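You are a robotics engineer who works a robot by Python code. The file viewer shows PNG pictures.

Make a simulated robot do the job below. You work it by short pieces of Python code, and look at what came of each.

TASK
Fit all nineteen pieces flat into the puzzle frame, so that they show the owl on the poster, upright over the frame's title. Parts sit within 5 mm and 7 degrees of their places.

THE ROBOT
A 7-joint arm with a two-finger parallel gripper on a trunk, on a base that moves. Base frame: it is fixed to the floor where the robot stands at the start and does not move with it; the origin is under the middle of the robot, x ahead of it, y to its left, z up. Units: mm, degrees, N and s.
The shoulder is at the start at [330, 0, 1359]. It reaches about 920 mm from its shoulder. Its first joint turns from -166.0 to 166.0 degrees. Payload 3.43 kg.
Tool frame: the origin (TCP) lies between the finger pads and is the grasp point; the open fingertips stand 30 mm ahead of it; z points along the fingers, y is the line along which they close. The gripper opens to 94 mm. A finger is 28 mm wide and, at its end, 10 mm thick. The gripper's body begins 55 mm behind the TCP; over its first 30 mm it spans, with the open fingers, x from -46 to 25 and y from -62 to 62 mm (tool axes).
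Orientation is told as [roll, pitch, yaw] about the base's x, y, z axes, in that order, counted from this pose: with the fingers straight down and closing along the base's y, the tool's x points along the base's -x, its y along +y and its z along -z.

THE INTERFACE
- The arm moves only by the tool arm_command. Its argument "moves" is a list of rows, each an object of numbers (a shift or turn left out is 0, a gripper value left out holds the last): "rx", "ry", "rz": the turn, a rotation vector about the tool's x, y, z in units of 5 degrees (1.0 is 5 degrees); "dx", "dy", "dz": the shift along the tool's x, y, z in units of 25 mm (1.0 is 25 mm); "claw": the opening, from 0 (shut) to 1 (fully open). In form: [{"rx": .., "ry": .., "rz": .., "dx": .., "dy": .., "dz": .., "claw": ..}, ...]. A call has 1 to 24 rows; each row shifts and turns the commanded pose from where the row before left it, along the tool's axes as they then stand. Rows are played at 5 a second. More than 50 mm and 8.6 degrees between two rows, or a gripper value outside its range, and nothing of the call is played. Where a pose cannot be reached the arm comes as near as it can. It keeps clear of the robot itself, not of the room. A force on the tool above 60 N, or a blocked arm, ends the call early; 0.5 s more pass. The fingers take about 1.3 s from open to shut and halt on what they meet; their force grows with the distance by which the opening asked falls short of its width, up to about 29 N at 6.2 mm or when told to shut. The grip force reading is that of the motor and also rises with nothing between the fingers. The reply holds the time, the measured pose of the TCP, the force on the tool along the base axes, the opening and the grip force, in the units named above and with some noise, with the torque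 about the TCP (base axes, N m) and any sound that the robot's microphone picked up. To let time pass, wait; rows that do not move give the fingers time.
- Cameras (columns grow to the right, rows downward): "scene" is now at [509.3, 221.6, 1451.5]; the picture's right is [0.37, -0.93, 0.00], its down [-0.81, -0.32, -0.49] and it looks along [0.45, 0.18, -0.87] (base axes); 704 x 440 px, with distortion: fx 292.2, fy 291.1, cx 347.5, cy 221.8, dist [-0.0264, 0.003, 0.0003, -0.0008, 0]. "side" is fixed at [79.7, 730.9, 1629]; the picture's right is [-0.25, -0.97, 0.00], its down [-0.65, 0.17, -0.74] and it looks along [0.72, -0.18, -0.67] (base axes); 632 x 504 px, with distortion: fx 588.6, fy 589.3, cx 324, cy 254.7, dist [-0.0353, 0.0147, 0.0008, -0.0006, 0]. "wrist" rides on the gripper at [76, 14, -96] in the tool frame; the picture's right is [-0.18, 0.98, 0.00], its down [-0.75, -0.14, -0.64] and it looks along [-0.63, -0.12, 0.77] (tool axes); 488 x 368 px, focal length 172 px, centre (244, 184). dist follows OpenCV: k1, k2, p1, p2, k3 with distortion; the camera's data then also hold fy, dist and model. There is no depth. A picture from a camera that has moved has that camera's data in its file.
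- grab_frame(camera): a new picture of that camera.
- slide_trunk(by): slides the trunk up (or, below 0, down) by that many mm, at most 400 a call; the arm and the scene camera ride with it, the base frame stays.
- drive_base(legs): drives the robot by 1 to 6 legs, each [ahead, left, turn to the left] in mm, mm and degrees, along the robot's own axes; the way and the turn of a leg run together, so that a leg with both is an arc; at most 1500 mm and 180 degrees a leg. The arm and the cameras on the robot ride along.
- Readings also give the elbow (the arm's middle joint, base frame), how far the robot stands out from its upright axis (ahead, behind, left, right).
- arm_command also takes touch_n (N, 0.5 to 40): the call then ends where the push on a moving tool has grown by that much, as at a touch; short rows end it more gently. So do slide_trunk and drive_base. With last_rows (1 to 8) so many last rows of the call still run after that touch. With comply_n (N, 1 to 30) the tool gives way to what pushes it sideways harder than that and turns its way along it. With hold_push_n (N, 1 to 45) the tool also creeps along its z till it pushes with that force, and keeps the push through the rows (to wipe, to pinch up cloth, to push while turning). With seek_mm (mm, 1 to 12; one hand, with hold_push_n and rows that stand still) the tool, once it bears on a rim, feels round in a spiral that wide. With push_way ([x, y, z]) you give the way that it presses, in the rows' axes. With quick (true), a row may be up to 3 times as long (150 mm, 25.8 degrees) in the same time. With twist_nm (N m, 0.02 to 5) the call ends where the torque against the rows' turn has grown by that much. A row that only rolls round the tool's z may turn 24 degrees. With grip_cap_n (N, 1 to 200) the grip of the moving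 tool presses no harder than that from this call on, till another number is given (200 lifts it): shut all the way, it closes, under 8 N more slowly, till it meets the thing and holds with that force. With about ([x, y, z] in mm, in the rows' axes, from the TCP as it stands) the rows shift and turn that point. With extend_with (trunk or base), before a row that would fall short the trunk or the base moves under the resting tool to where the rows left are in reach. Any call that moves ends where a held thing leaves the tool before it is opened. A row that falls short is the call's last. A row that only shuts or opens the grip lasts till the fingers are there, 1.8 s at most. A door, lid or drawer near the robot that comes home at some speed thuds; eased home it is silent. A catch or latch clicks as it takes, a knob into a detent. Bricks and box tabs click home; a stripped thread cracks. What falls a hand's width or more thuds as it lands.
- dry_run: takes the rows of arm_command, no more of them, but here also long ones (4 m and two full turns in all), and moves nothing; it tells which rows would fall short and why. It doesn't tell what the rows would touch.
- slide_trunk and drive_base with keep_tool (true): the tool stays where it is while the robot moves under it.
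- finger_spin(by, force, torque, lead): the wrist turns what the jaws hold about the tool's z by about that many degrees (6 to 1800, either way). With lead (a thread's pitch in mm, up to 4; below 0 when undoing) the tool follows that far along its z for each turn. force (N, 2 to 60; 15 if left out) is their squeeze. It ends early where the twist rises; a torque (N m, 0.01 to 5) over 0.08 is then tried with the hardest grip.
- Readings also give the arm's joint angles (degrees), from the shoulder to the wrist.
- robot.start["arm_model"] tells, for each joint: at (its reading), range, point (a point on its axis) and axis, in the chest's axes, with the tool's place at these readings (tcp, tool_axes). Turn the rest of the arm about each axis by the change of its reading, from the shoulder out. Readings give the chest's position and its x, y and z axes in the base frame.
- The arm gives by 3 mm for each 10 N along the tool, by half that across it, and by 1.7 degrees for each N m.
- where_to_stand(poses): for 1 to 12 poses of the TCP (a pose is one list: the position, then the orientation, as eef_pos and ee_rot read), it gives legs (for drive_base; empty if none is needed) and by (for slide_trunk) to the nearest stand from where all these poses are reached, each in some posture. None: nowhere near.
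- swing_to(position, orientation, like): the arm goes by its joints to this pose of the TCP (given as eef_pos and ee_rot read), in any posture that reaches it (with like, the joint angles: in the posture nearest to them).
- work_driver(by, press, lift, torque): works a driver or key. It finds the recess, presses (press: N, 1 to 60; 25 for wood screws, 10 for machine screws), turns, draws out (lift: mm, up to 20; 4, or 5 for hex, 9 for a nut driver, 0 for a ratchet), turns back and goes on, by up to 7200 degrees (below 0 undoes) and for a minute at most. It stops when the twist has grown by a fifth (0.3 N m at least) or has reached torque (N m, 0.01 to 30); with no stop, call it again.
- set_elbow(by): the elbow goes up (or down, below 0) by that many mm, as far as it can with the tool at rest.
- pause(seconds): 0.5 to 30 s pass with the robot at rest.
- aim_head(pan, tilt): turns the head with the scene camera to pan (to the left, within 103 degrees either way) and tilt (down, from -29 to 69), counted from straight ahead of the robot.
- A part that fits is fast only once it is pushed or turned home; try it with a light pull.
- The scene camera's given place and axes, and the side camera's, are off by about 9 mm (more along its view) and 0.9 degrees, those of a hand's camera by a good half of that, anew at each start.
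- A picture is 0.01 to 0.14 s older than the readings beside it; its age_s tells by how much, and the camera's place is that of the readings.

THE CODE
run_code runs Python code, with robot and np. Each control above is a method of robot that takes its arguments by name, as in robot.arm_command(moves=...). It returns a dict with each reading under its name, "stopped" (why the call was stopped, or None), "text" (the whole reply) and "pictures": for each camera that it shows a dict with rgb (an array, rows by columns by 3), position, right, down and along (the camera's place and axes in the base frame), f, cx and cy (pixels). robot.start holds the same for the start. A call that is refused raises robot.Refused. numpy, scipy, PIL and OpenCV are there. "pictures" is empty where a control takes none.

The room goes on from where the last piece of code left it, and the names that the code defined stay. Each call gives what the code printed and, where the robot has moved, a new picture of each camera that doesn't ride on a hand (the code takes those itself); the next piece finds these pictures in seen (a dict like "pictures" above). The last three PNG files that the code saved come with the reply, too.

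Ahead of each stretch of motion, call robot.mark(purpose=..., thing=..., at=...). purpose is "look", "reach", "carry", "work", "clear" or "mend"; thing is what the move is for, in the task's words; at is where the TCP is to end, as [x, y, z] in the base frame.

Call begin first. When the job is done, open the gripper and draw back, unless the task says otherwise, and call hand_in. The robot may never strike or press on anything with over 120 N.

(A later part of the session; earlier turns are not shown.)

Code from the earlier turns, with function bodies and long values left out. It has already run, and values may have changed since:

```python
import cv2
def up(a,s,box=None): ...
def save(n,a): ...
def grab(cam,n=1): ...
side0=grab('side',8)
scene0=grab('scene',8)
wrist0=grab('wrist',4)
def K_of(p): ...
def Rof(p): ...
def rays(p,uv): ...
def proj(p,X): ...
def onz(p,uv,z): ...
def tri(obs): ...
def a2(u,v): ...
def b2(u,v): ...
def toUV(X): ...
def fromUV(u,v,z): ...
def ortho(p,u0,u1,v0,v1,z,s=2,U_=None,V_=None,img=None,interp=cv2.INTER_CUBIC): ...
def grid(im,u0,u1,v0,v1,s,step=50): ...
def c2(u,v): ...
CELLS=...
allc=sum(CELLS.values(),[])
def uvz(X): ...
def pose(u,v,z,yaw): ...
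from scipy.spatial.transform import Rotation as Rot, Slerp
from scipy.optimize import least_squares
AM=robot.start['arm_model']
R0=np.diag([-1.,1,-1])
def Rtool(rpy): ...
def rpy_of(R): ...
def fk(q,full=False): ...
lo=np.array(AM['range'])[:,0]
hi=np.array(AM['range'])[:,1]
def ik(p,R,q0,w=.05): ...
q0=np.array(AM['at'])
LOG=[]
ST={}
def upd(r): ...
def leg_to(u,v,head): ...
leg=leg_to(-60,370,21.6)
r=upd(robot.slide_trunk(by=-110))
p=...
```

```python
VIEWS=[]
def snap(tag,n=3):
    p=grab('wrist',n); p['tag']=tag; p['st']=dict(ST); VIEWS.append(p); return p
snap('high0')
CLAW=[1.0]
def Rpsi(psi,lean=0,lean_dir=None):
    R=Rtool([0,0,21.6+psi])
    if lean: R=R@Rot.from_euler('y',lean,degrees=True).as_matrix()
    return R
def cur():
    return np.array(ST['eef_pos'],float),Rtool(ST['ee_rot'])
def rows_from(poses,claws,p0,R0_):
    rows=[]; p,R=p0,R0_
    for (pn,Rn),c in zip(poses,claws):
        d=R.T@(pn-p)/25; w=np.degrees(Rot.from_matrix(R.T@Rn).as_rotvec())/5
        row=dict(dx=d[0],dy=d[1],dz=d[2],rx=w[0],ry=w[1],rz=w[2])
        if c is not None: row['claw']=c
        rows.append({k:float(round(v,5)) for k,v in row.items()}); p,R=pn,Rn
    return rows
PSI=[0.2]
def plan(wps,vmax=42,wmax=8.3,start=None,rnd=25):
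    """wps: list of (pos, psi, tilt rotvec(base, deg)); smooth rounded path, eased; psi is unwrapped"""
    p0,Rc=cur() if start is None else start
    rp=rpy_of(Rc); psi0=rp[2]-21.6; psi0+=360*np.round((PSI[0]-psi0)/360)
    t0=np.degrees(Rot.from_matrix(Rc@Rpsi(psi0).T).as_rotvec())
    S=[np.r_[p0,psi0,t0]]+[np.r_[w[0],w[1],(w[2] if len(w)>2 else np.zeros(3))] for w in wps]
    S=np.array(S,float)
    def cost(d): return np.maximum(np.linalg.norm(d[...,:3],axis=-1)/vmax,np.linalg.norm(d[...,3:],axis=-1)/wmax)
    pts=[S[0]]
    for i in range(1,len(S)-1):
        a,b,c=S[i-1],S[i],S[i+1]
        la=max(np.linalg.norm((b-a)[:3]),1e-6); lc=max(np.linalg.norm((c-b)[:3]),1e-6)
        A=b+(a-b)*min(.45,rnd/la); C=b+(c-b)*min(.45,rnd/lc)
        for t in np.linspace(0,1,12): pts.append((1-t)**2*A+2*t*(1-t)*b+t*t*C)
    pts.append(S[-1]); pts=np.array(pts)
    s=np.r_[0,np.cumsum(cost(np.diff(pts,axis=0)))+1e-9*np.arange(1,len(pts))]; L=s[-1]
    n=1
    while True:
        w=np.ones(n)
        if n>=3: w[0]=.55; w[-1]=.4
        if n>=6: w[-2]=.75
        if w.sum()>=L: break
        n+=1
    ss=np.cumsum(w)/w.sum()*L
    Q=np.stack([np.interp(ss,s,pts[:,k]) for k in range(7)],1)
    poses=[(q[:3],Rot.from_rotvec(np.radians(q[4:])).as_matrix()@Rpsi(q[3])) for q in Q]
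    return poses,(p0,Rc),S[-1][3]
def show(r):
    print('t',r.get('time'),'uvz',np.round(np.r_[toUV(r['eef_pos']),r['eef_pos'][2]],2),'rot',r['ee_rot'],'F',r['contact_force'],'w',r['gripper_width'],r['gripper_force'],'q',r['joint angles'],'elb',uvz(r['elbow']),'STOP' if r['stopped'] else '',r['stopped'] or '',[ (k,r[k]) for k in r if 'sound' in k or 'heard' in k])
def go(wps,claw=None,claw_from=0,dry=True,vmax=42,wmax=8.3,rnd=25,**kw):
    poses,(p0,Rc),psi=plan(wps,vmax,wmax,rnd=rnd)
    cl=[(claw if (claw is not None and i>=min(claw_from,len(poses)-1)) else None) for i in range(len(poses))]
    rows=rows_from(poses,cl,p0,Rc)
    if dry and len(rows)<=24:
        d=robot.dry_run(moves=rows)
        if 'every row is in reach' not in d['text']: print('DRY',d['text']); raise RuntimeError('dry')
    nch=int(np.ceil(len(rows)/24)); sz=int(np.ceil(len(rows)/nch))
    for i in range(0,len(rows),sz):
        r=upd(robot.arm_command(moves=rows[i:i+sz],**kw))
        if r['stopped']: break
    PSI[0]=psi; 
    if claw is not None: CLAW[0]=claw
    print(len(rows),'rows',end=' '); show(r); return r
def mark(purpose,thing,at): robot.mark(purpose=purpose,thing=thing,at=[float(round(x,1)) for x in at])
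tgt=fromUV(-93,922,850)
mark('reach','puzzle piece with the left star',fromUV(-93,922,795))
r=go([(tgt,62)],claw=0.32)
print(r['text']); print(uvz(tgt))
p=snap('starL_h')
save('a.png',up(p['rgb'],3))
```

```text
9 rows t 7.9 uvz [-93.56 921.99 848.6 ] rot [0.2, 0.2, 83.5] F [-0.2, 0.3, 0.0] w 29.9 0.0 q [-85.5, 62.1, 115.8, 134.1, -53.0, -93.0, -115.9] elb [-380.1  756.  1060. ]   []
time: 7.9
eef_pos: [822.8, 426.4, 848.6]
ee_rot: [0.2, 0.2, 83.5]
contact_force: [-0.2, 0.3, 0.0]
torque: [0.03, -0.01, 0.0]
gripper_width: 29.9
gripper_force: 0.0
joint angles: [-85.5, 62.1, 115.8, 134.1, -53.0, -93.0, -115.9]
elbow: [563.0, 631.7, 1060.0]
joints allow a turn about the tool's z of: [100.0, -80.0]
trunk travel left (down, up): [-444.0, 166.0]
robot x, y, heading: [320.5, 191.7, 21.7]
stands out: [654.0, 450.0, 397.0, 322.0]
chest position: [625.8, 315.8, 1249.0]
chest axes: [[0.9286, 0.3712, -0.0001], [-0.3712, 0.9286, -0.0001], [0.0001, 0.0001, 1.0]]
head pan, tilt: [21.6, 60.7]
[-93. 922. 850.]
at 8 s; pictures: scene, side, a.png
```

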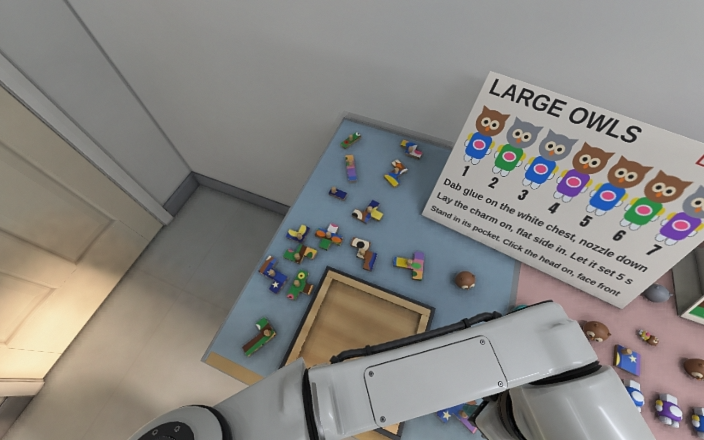

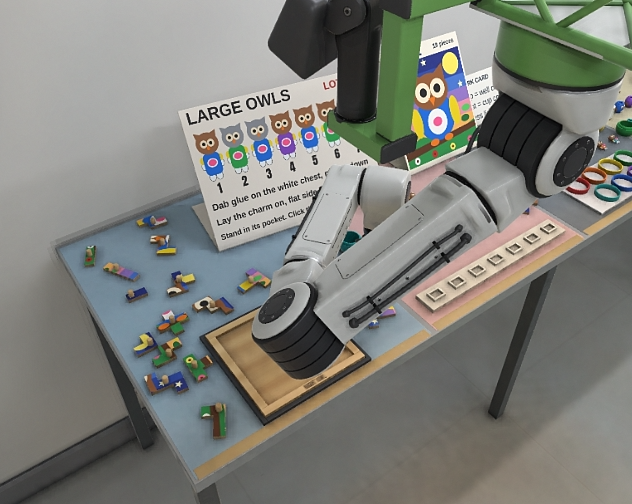

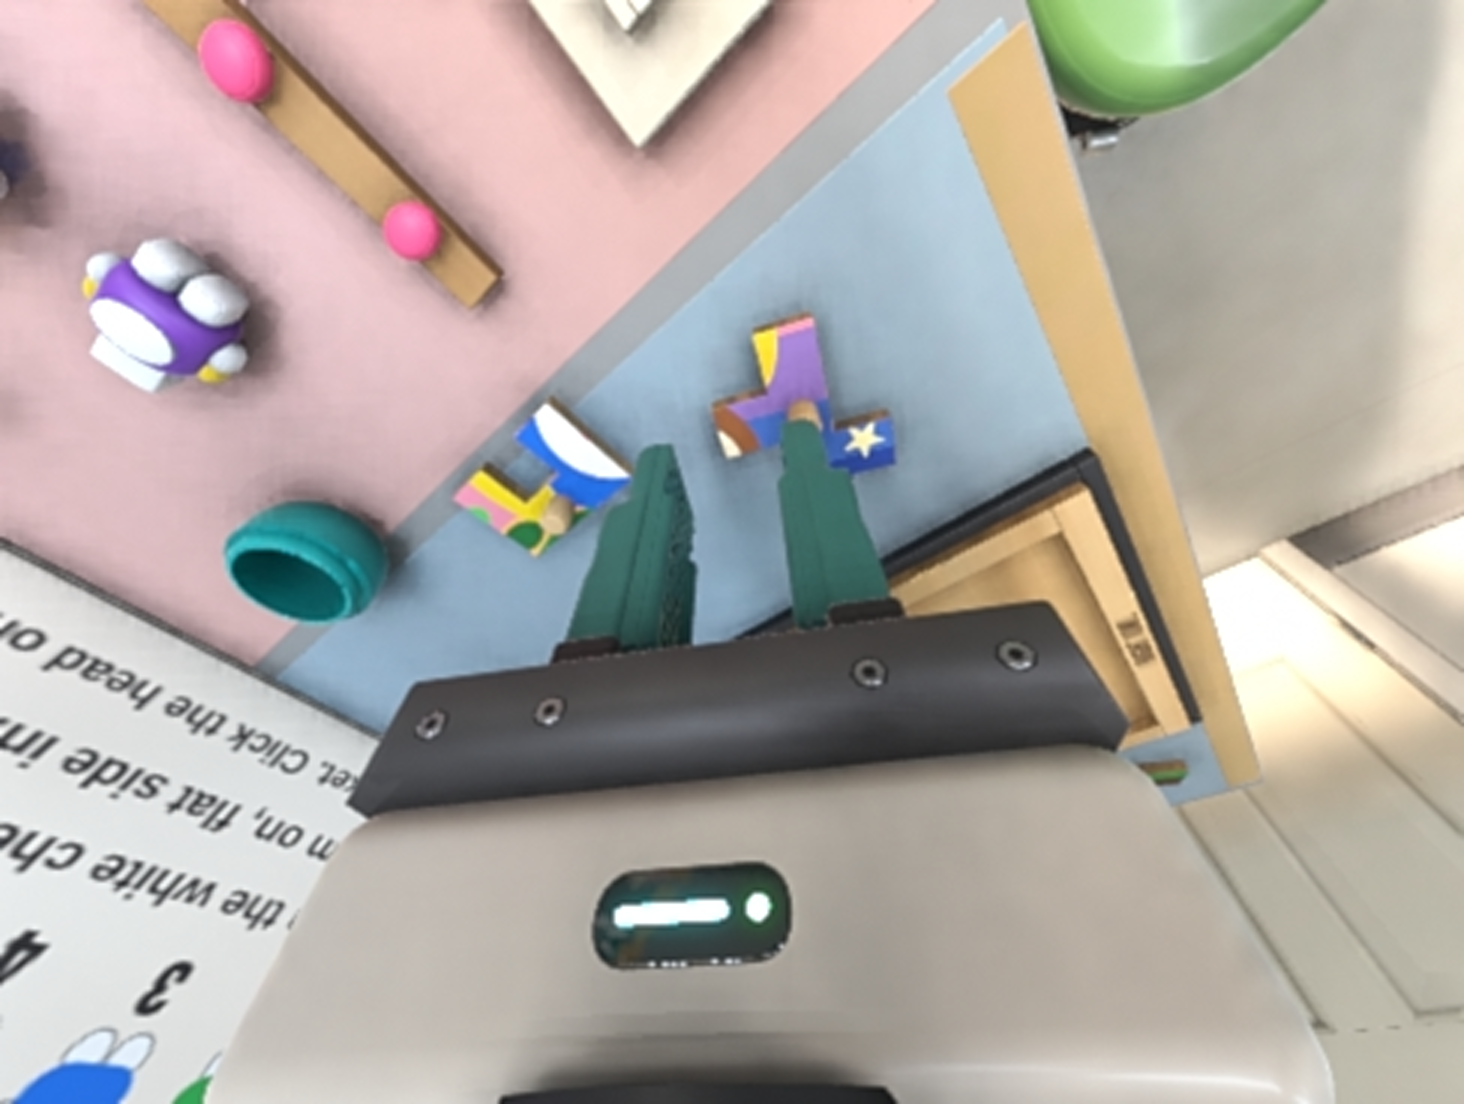

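```python
B=(-260,120,800,1200)
save('a.png',np.hstack([grid(ortho(v,*B,759,2),*B,2) for v in VIEWS[:2]]))
def tool2base(v,X): 
    st=v['st']; return np.array(st['eef_pos'])+np.array(X)@Rtool(st['ee_rot']).T
for v in VIEWS+[dict(wrist0,st=robot.start)]:
    st=v['st']; R=Rtool(st['ee_rot']); print(np.round(R.T@(v['position']-st['eef_pos']),2),np.round(Rof(v)@R,4).tolist())
ims=[]
for v in VIEWS[:2]:
    s=6; box=(140,90,350,230); im=up(v['rgb'],s,box).copy(); w=v['st']['gripper_width']/2
    for sg in(1,-1):
        for zz in (30,0):
            pts=proj(v,tool2base(v,[[14,sg*w,zz],[14,sg*(w+10),zz],[-14,sg*(w+10),zz],[-14,sg*w,zz]]))
            cv2.polylines(im,[np.int32((pts+.5-box[:2])*s)],True,(255,0,0),1)
    ims.append(im)
save('b.png',np.vstack(ims))
```

```text
[ 77.12  11.96 -95.73] [[-0.1844, 0.9829, 0.0012], [-0.7547, -0.1407, -0.6408], [-0.6296, -0.1191, 0.7677]]
[ 78.41  13.28 -96.88] [[-0.1845, 0.9828, 0.0007], [-0.7529, -0.1408, -0.6428], [-0.6317, -0.1191, 0.7659]]
[ 77.1  14.  -95.6] [[-0.185, 0.9828, -0.0003], [-0.7536, -0.1421, -0.6418], [-0.6308, -0.1185, 0.7668]]
at 8 s; pictures: a.png, b.png
```

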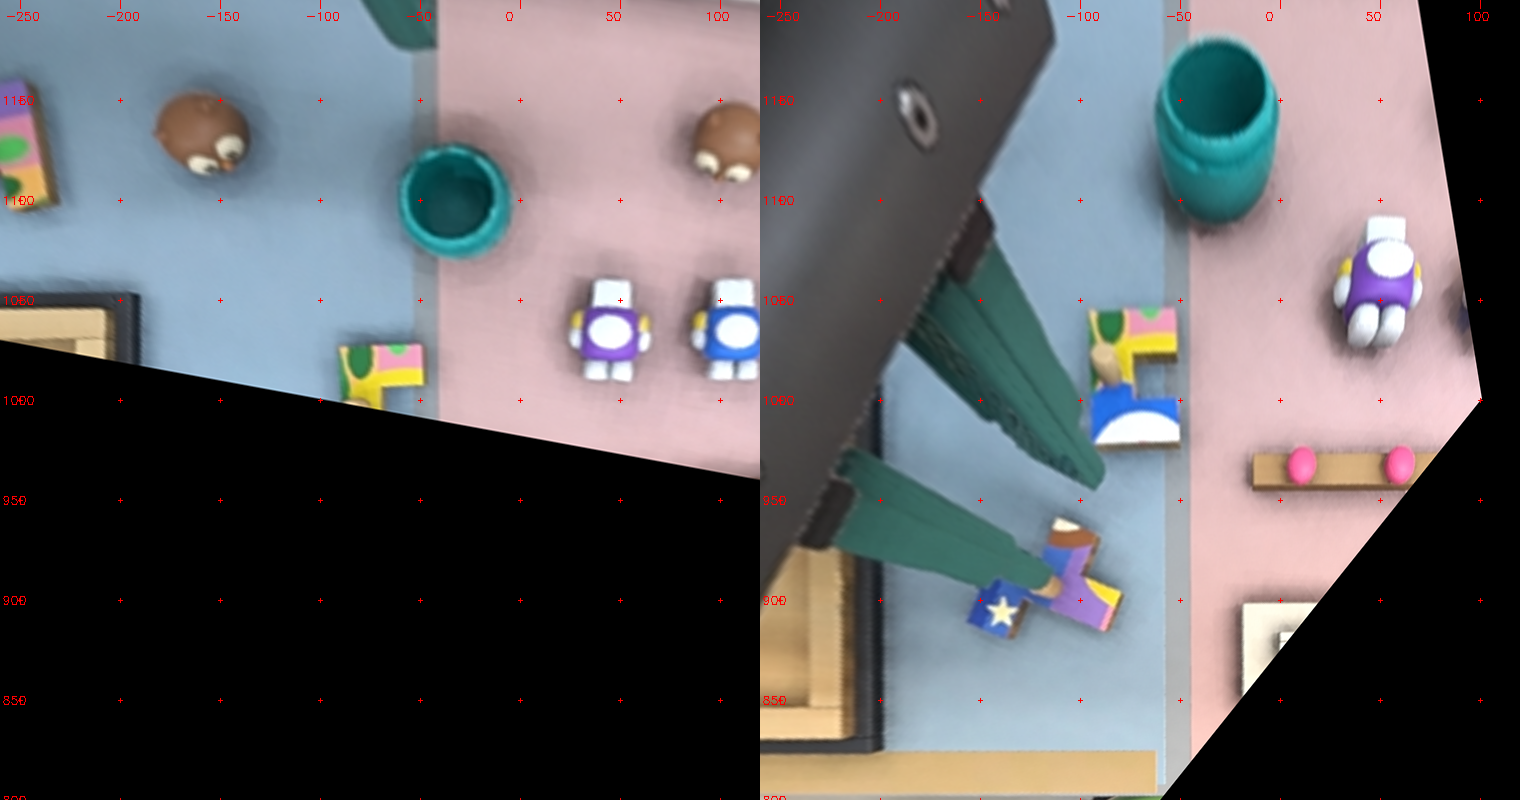

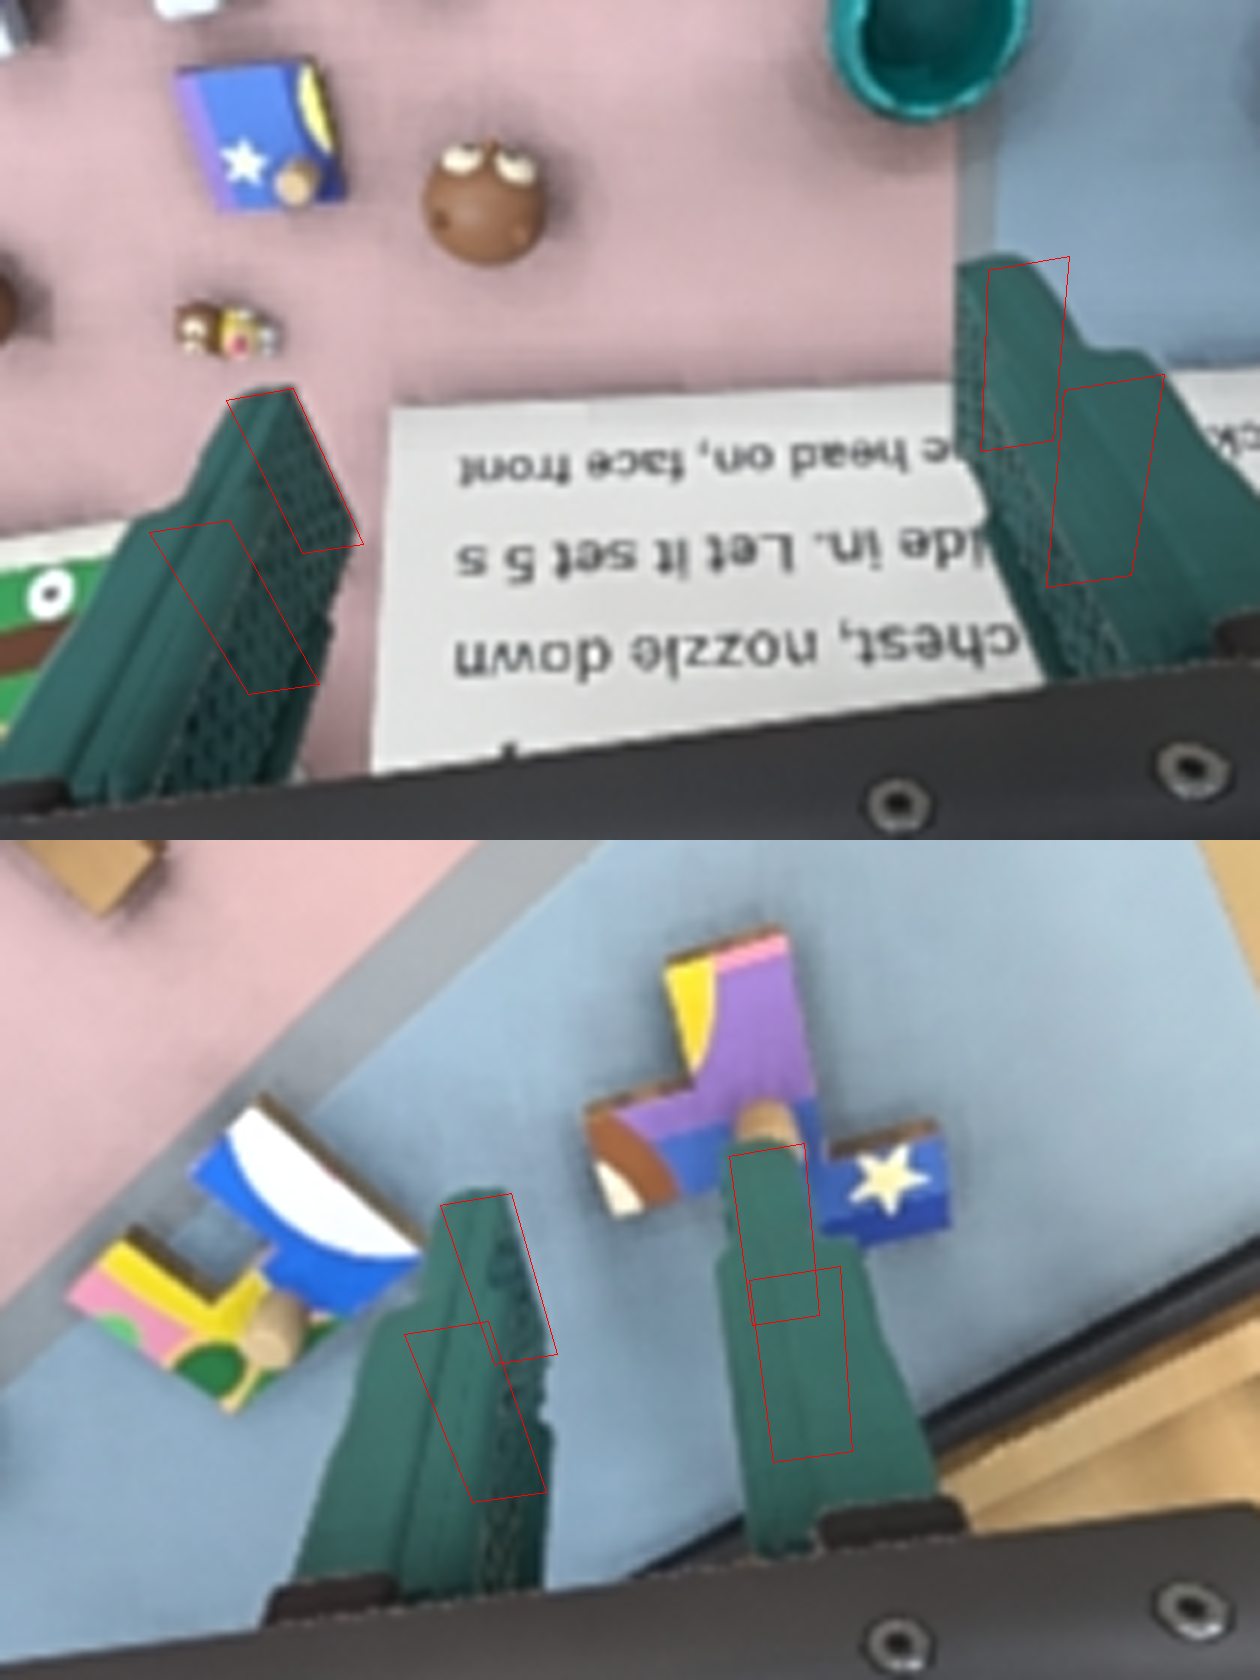

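```python
scene1=grab('scene',6); scene1['st']=dict(ST)
v=VIEWS[1]; w8=grab('wrist',8); v['rgb']=w8['rgb']; v['f32']=w8['f32']
one=robot.grab_frame(camera='wrist')['pictures']['wrist']['rgb']
print('noise',(one-v['f32']).std(axis=(0,1)))
a=cv2.resize(v['rgb'][98:165,232:305],None,fx=18,fy=18,interpolation=cv2.INTER_NEAREST); save('a.png',a)
for row in (118,121,124): print(row,v['rgb'][row,268:280].tolist())
for row in (138,142): print(row,v['rgb'][row,292:304].tolist())
save('b.png',up(v['rgb'],8,(270,130,430,280)))
save('c.png',up(scene1['rgb'],4,(190,100,540,440)))
```

```text
noise [3.103211  2.7001228 2.7082229]
118 [[158, 127, 203], [157, 124, 201], [157, 125, 201], [156, 127, 197], [152, 130, 187], [135, 127, 163], [114, 120, 139], [112, 127, 139], [116, 133, 145], [123, 141, 154], [132, 151, 163], [134, 154, 167]]
121 [[157, 125, 201], [156, 124, 199], [156, 124, 198], [154, 123, 195], [153, 125, 190], [147, 130, 178], [118, 117, 145], [112, 123, 138], [114, 130, 142], [118, 136, 148], [121, 140, 152], [129, 148, 160]]
124 [[153, 122, 196], [152, 120, 194], [150, 119, 192], [149, 119, 191], [149, 120, 189], [144, 122, 180], [129, 120, 159], [113, 119, 140], [114, 128, 142], [114, 131, 143], [119, 136, 148], [124, 143, 155]]
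138 [[126, 106, 92], [126, 106, 97], [115, 100, 97], [111, 104, 111], [115, 118, 132], [122, 135, 150], [128, 145, 159], [127, 147, 159], [127, 147, 159], [130, 150, 162], [138, 158, 171], [139, 157, 171]]
142 [[82, 112, 174], [77, 115, 194], [77, 117, 200], [77, 116, 195], [84, 116, 184], [103, 128, 174], [113, 132, 158], [115, 133, 148], [116, 134, 147], [121, 140, 152], [127, 147, 159], [128, 149, 162]]
at 8 s; pictures: a.png, b.png, c.png
```

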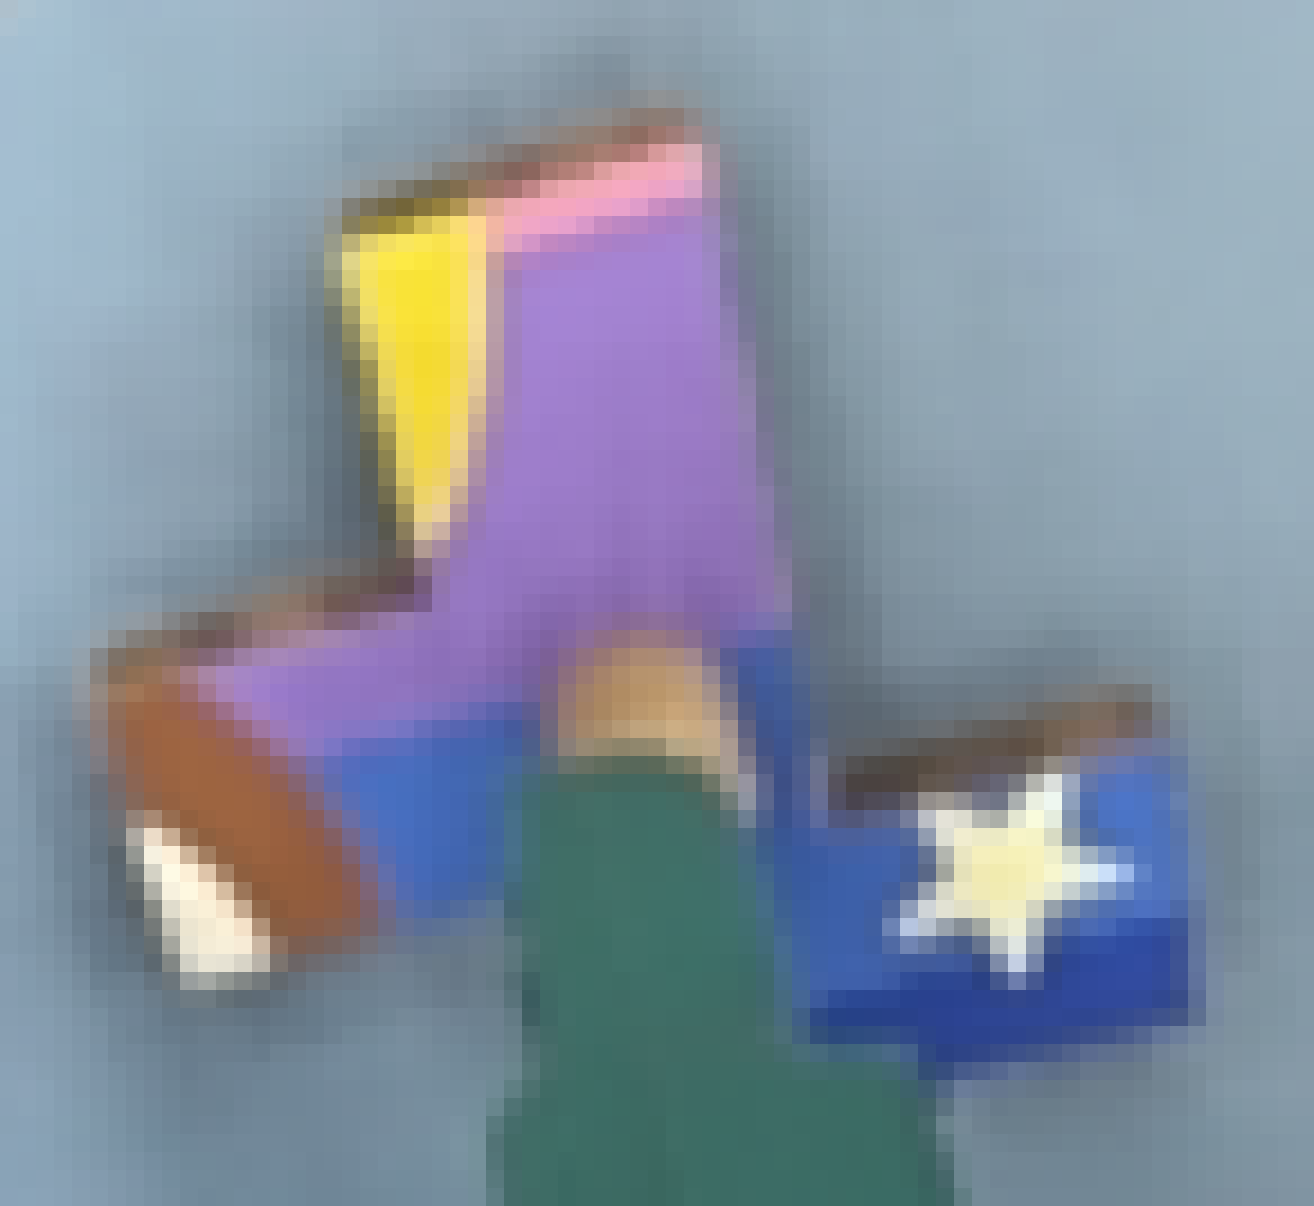

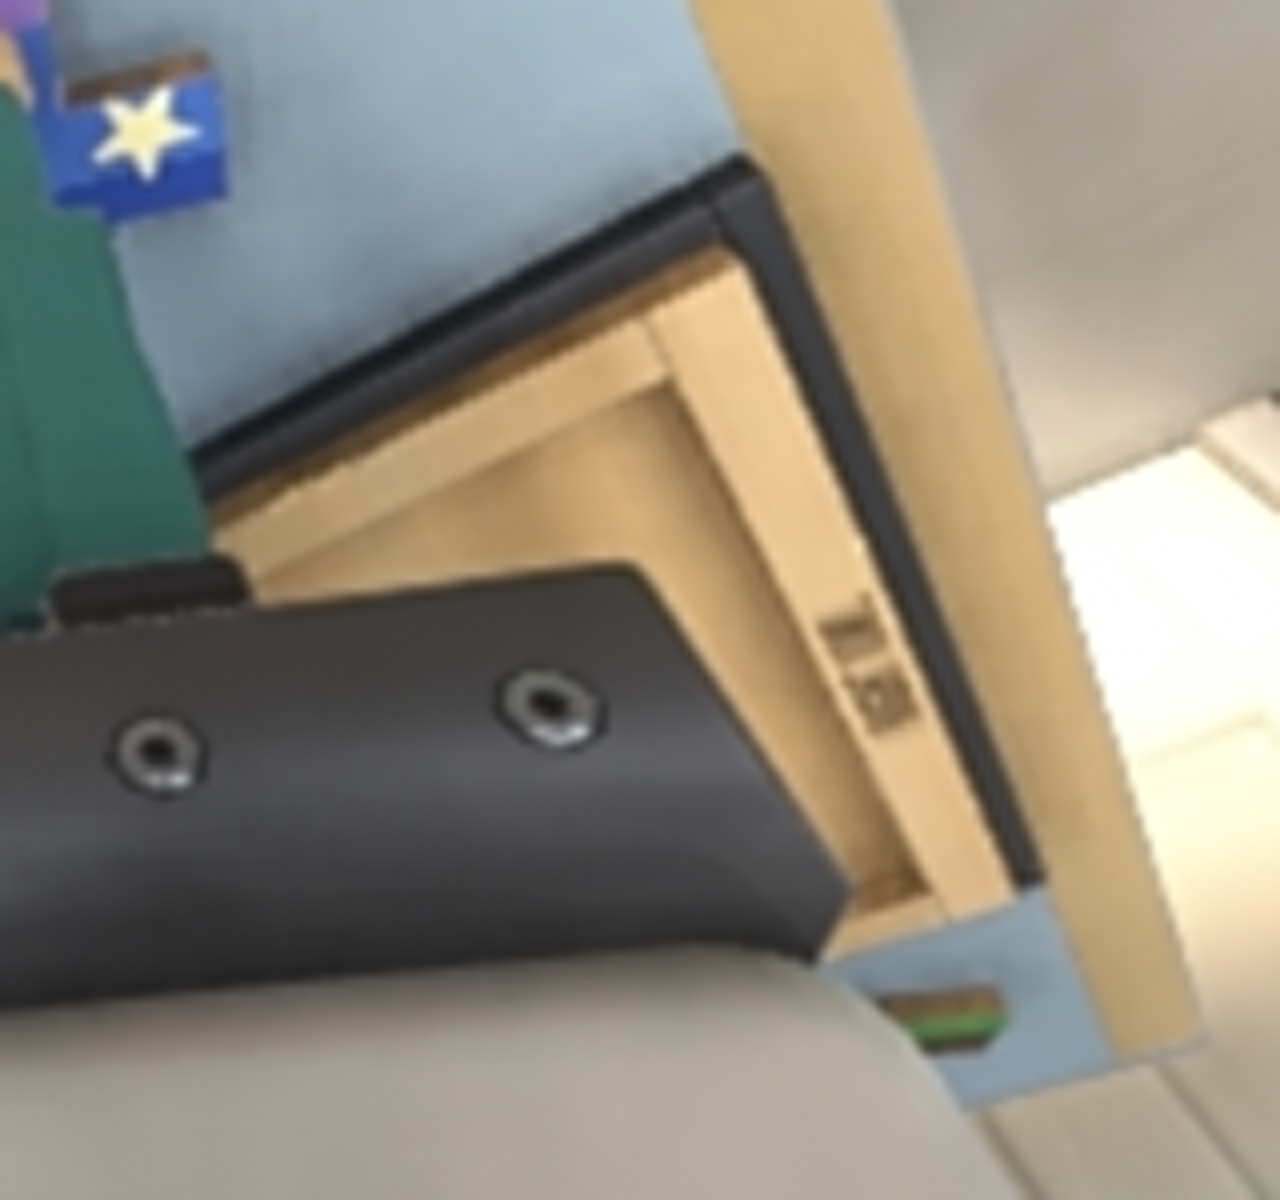

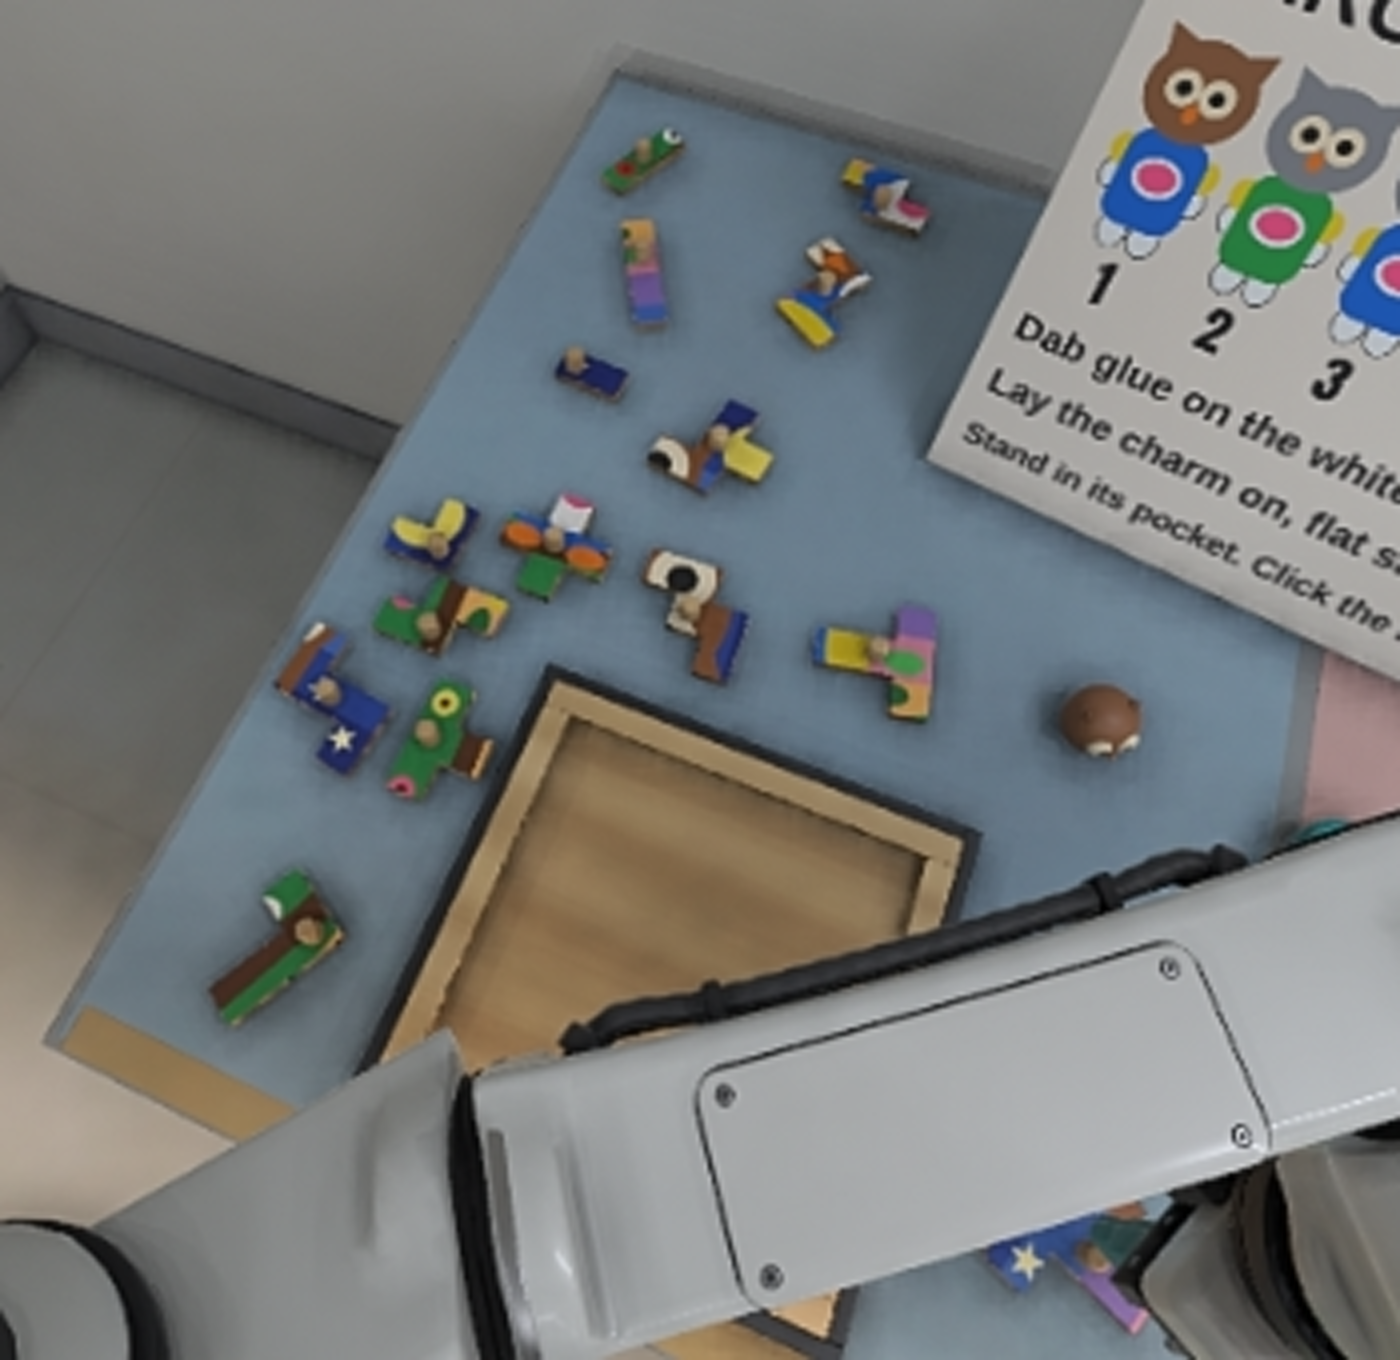

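```python
def Zf(s,x0=0,y0=0): return lambda u,v:(x0+(u+.5)/s-.5,y0+(v+.5)/s-.5)
s5=Zf(5,340,70); w3=Zf(3); sc2=Zf(2); sc1=Zf(4,190,100); w6=Zf(6,140,90); w18=Zf(18,232,98); w8_=Zf(8,270,130)
wrist0['st']={k:v for k,v in robot.start.items() if k!='pictures'}; wrist0['tag']='start'
VW={'side':side0,'sc0':scene0,'sc1':scene1,'w0':wrist0,'w1':VIEWS[0],'w2':VIEWS[1]}
PT={}
ch_side=[(325,1010),(402,968),(477,928),(550,888),(620,850),(688,812),(754,776)]
ch_w0=[(1329,370),(1265,398),(1205,424),(1150,447),(1097,470),(1048,491)]
for i in range(7):
    PT[f'ch{i}']={'side':s5(*ch_side[i])}
    if i<6: PT[f'ch{i}']['w0']=w3(*ch_w0[i])
PT['ch6']['w1']=w3(181,70);PT['ch5']['w1']=w3(268,44);PT['ch4']['w1']=w3(362,18)
PT['ch0']['w2']=w3(412,230);PT['ch1']['w2']=w3(236,60);PT['ch0']['sc0']=b2(1111,658);PT['ch1']['sc0']=b2(1191,659)
PT['starL']=dict(side=a2(1257,526),sc0=b2(849,765),sc1=sc1(1026,1263),w2=w18(1020,872))
PT['sqstar']=dict(side=s5(371,708),w1=w6(243,162))
PT['Tleaf']=dict(side=a2(790,352),sc0=b2(681,416),sc1=sc1(905,664),w1=w3(1298,249))
PT['Uleaf']=dict(side=a2(1172,332),w1=w3(989,68),w2=w6(210,532),sc0=b2(955,560))
PT['Ucorner']=dict(side=a2(1210,301),w1=w3(920,109),w2=w6(66,458),sc0=b2(1008,549))
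PT['oTR']=dict(side=a2(953,391),sc0=b2(748,517),sc1=sc1(965,838),w1=w3(1268,77))
PT['oBR']=dict(side=a2(1220,661),sc0=b2(705,862),w2=w8_(738,262))
PT['iBR']=dict(side=a2(1178,657),w2=w8_(672,377),sc0=b2(680,834))
PT['iBL']=dict(side=a2(832,861),w2=w8_(930,893),sc0=b2(322,829))
PT['oTL']=dict(side=a2(580,581),sc1=sc1(557,679),sc0=b2(380,516))
PT['iTL']=dict(side=a2(624,590),sc1=sc1(571,714),sc0=b2(399,537))
PT['cBL']=dict(side=a2(636,246),sc0=b2(671,268),sc1=sc1(928,458),w1=w3(1240,447))
PT['cBR']=dict(side=s5(221,632),w1=w6(393,407),w0=w3(1155,603))
for n,a,b,c in [('fw',(346,848),(445,567),(908,267)),('fr',(450,802),(373,577),(947,268)),('fy',(558,757),(296,590),(989,268)),('fp',(661,711),(224,601),(1031,269)),('pl',(380,437),(331,808),(973,158)),('pr',(461,407),(260,810),(1012,157)),('mo',(541,259),(155,902),(1068,119))]:
    PT[n]=dict(side=c2(*a),w1=w3(*b),sc0=sc2(*c))
PT['star2']=dict(side=a2(475,777),sc0=b2(201,620),sc1=sc1(342,740))
PT['pup']=dict(side=a2(576,455),sc0=b2(476,415),sc1=sc1(682,578))
PT['yfl']=dict(side=a2(519,680),sc0=b2(287,565),sc1=sc1(445,702))
PT['rfl']=dict(side=a2(116,277),sc0=b2(354,121),sc1=sc1(627,169))
PT['pk']=dict(side=a2(403,119),sc0=b2(620,86),sc1=sc1(910,210))
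PT['stripc']=dict(side=s5(465,1195),w2=w3(638,146),w0=w3(1378,272))
HE_t0=np.array([76.4,14.,-96.]); HE_R0=Rot.from_matrix(np.array([[-0.1846,0.9828,0.],[-0.7537,-0.1414,-0.6418],[-0.6307,-0.1189,0.7668]]).T).as_matrix()
def rv(d): return Rot.from_rotvec(np.radians(d)).as_matrix()
def mkcam(p,pos,Rc,wr=False):
    c={k:p[k] for k in ('f','cx','cy','fy','dist','rgb','f32') if k in p}
    if wr: c['cx']=243.5; c['cy']=183.5
    c.update(position=pos,right=Rc[:,0],down=Rc[:,1],along=Rc[:,2]); return c
def toolpose(st,dv=np.zeros(6)):
    return np.array(st['eef_pos'])+dv[:3], rv(dv[3:])@Rtool(st['ee_rot'])
def wcam(p,he,dv=np.zeros(6)):
    tp,R=toolpose(p['st'],dv)
    return mkcam(p,tp+R@(HE_t0+he[:3]),R@HE_R0@rv(he[3:6]),True)
def fcam(p,d,dv=np.zeros(6)):
    Rc=Rot.from_matrix(Rof(p).T).as_matrix()
    return mkcam(p,p['position']+Rc@d[:3]+dv[:3],rv(dv[3:])@Rc@rv(d[3:]))
names=list(PT); vn=list(VW)
def cams_of(x):
    he,sd,sc=x[:6],x[6:12],x[12:18]; C={}
    for i,k in enumerate(vn):
        dv=x[18+6*i:24+6*i]
        C[k]=wcam(VW[k],he,dv) if k[0]=='w' else fcam(VW[k],sd if k=='side' else sc,dv)
    return C
n0=18+6*len(vn)
sig=np.r_[[3]*3,[.35]*3,[6,6,9],[.6]*3,[6,6,9],[.6]*3,np.concatenate([[.4]*3+[.1]*3 if k[0]=='w' else [1]*3+[.1]*3 for k in vn])]
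def res(x):
    C=cams_of(x); X=x[n0:].reshape(-1,3); r=[]
    for j,n in enumerate(names):
        for k,uv in PT[n].items(): r.append((proj(C[k],X[j])-uv)/.35)
    zi=[X[names.index(n)][2] for n in ('starL','sqstar','Tleaf','Uleaf','Ucorner','star2','pup','yfl','rfl','pk')]
    return np.r_[np.concatenate(r),x[:n0]/sig,(np.array(zi)-np.mean(zi))/.5]
x0=np.r_[np.zeros(n0),np.concatenate([tri([(VW[k],uv) for k,uv in PT[n].items()])[0] for n in names])]
s=least_squares(res,x0,loss='soft_l1',x_scale='jac'); x=s.x
cov=np.linalg.inv(s.jac.T@s.jac); sd=np.sqrt(np.diag(cov))
np.set_printoptions(precision=2,suppress=True,linewidth=200)
print('he',x[:6],sd[:6]);print('side',x[6:12]);print('scene',x[12:18]);print(x[18:n0].reshape(-1,6))
C=cams_of(x); XBA=x.copy()
for j,n in enumerate(names):
    X=x[n0+3*j:n0+3*j+3]; print(n,uvz(X),sd[n0+3*j+2].round(1),{k:(proj(C[k],X)-uv).round(1).tolist() for k,uv in PT[n].items()})
```

```text
he [ 2.9   2.38 -1.69  0.22 -0.35  0.3 ] [1.2  1.15 3.25 0.18 0.13 0.13]
side [ 3.52  4.2  11.33 -0.06  0.17  0.12]
scene [-7.72  1.66  1.3  -0.41 -0.41 -0.28]
[[-0.02 -0.08 -0.13 -0.    0.   -0.01]
 [-0.54 -0.51 -0.06 -0.07  0.07  0.02]
 [ 0.16  0.91  0.02  0.11 -0.02 -0.01]
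 [ 0.05  0.05 -0.05 -0.02  0.    0.  ]
 [-0.01  0.    0.07  0.02  0.   -0.02]
 [ 0.02 -0.08  0.01 -0.02 -0.   -0.01]]
ch0 [  6.8 952.6 780.9] 3.6 {'side': [0.1, 0.6], 'w0': [0.1, -0.2], 'w2': [-0.2, 0.1], 'sc0': [0.0, 0.1]}
ch1 [ 50.2 952.3 781.4] 3.5 {'side': [0.3, 0.4], 'w0': [0.1, -0.2], 'w2': [-0.1, 0.1], 'sc0': [0.4, 0.0]}
ch2 [ 93.6 953.1 781.2] 3.6 {'side': [-0.0, -0.0], 'w0': [-0.0, -0.0]}
ch3 [136.3 952.1 782. ] 3.6 {'side': [0.0, 0.1], 'w0': [0.0, 0.1]}
ch4 [179.4 952.4 781.3] 3.5 {'side': [-0.1, 0.2], 'w0': [0.1, -0.1], 'w1': [-0.2, 0.1]}
ch5 [222.6 951.9 782.2] 3.5 {'side': [0.1, 0.1], 'w0': [0.1, 0.1], 'w1': [-0.0, 0.0]}
ch6 [265.3 951.9 782.7] 3.7 {'side': [-0.0, 0.0], 'w1': [-0.0, 0.0]}
starL [-128.6  888.1  778.8] 3.4 {'side': [0.2, 0.1], 'sc0': [0.0, 0.3], 'sc1': [-0.1, -0.1], 'w2': [-0.1, 0.1]}
sqstar [ 164.1 1094.2  778.6] 3.5 {'side': [0.2, -0.1], 'w1': [0.2, -0.0]}
Tleaf [-245.3 1119.7  778.6] 3.5 {'side': [0.2, 0.1], 'sc0': [-0.2, 0.1], 'sc1': [0.2, -0.5], 'w1': [0.0, -0.1]}
Uleaf [ -78.6 1017.4  778.8] 3.5 {'side': [-0.1, -0.4], 'w1': [0.0, 0.1], 'w2': [0.4, -0.3], 'sc0': [0.1, -0.1]}
Ucorner [ -49.7 1025.2  778.4] 3.5 {'side': [-1.1, -0.2], 'w1': [0.0, -0.3], 'w2': [-0.2, -0.0], 'sc0': [-0.0, -0.0]}
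oTR [-196.1 1043.3  783.2] 3.5 {'side': [0.4, 0.1], 'sc0': [-0.0, -0.1], 'sc1': [-0.1, 0.1], 'w1': [0.1, 0.2]}
oBR [-195.8  833.9  783. ] 3.4 {'side': [0.1, 0.1], 'sc0': [-0.1, -0.4], 'w2': [-0.0, -0.0]}
iBR [-209.8  847.4  783.6] 3.4 {'side': [-0.2, -0.3], 'w2': [0.0, -0.2], 'sc0': [-0.1, 0.1]}
iBL [-390.5  848.9  781.8] 3.5 {'side': [0.0, 0.0], 'w2': [-0.1, 0.2], 'sc0': [0.1, 0.3]}
oTL [-404.7 1043.3  783.7] 3.6 {'side': [0.1, 0.1], 'sc1': [-0.1, -0.0], 'sc0': [0.0, -0.2]}
iTL [-390.9 1029.1  782. ] 3.7 {'side': [-0.5, -0.2], 'sc1': [-0.0, 0.4], 'sc0': [0.2, 0.1]}
cBL [-267.5 1242.7  775.7] 3.7 {'side': [0.1, -0.4], 'sc0': [0.0, 0.3], 'sc1': [-0.4, -0.1], 'w1': [-0.1, -0.1]}
cBR [ 149.5 1184.   775.1] 3.9 {'side': [0.2, -0.1], 'w1': [0.2, 0.1], 'w0': [-0.1, -0.3]}
fw [ 292.8 1224.   798.6] 4.3 {'side': [0.1, -0.0], 'w1': [0.1, 0.0], 'sc0': [0.0, -0.0]}
fr [ 352.9 1223.5  798.2] 4.3 {'side': [0.0, 0.3], 'w1': [-0.1, 0.1], 'sc0': [-0.1, -0.1]}
fy [ 417.8 1223.1  799.2] 4.2 {'side': [0.0, -0.3], 'w1': [0.1, -0.2], 'sc0': [0.0, 0.0]}
fp [ 483.8 1223.7  798.2] 4.1 {'side': [0.1, -0.1], 'w1': [0.1, -0.2], 'sc0': [0.0, -0.1]}
pl [ 354.6 1299.4  936.3] 3.9 {'side': [-2.3, 0.4], 'w1': [-0.4, -0.2], 'sc0': [0.1, -1.2]}
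pr [ 412.8 1302.7  932.2] 3.9 {'side': [-0.2, 0.2], 'w1': [-0.0, 0.2], 'sc0': [0.1, 0.2]}
mo [ 475.9 1325.1  975.2] 3.8 {'side': [-0.0, -0.3], 'w1': [0.0, 0.0], 'sc0': [-0.0, 0.3]}
star2 [-490.9  976.3  778.6] 3.5 {'side': [0.2, 0.1], 'sc0': [-0.0, -0.2], 'sc1': [-0.1, -0.2]}
pup [-367.3 1120.6  778.6] 3.5 {'side': [-0.0, -0.1], 'sc0': [-0.1, 0.0], 'sc1': [0.0, 0.1]}
yfl [-452.3 1012.6  778.7] 3.5 {'side': [-0.1, 0.0], 'sc0': [0.1, -0.1], 'sc1': [0.0, 0.1]}
rfl [-504.6 1380.1  778.6] 3.5 {'side': [0.1, 0.0], 'sc0': [-0.5, 0.0], 'sc1': [0.2, -0.1]}
pk [-325.  1414.2  778.7] 3.5 {'side': [-0.2, -0.0], 'sc0': [0.0, 0.2], 'sc1': [0.1, 0.1]}
stripc [-19.8 891.3 777.9] 3.9 {'side': [-17.3, -12.5], 'w2': [0.6, -0.1], 'w0': [-0.2, 2.1]}
at 8 s; pictures: none, as the robot has not moved
```

```python
del PT['stripc'],PT['pl']
names=list(PT)
x0=np.r_[XBA[:n0],np.concatenate([tri([(C[k],uv) for k,uv in PT[n].items()])[0] for n in names])]
s=least_squares(res,x0,loss='soft_l1',x_scale='jac'); x=s.x; XBA=x.copy(); C=cams_of(x); print(x[:18].reshape(3,6))
HE=x[:6].copy()
def toolcam(p,he): return mkcam(p,HE_t0+he[:3],HE_R0@rv(he[3:6]),True)
def fing(v,he,boxes,s=14,gam=.6):
    ims=[]; c=toolcam(v,he); w=v['st']['gripper_width']/2
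    for box in boxes:
        im=up(np.uint8(255*(v['rgb']/255.)**gam),s,box).copy()
        for sg in(1,-1):
            pts=proj(c,[[14,sg*w,30],[14,sg*(w+10),30],[-14,sg*(w+10),30],[-14,sg*w,30]])
            for q in pts: cv2.circle(im,tuple(np.int32((q+.5-box[:2])*s)),3,(255,0,0),-1)
            for xx in (14,-14):
                for zz in (20,10,0,-10):
                    q=proj(c,[xx,sg*w,zz]); cv2.circle(im,tuple(np.int32((q+.5-box[:2])*s)),2,(255,255,0),-1)
        ims.append(im)
    return np.hstack(ims)
save('a.png',fing(VIEWS[0],HE,[(155,145,210,220),(290,125,345,200)]))
save('b.png',fing(VIEWS[1],HE,[(190,135,245,210),(245,130,300,205)]))
save('c.png',fing(wrist0,HE,[(155,145,210,220),(290,125,345,200)]))
```

```text
[[ 3.49  1.46 -1.77  0.24 -0.26  0.34]
 [ 4.55  3.58 13.46 -0.07  0.18  0.16]
 [-6.66  1.66  2.17 -0.43 -0.42 -0.24]]
at 8 s; pictures: a.png, b.png, c.png
```

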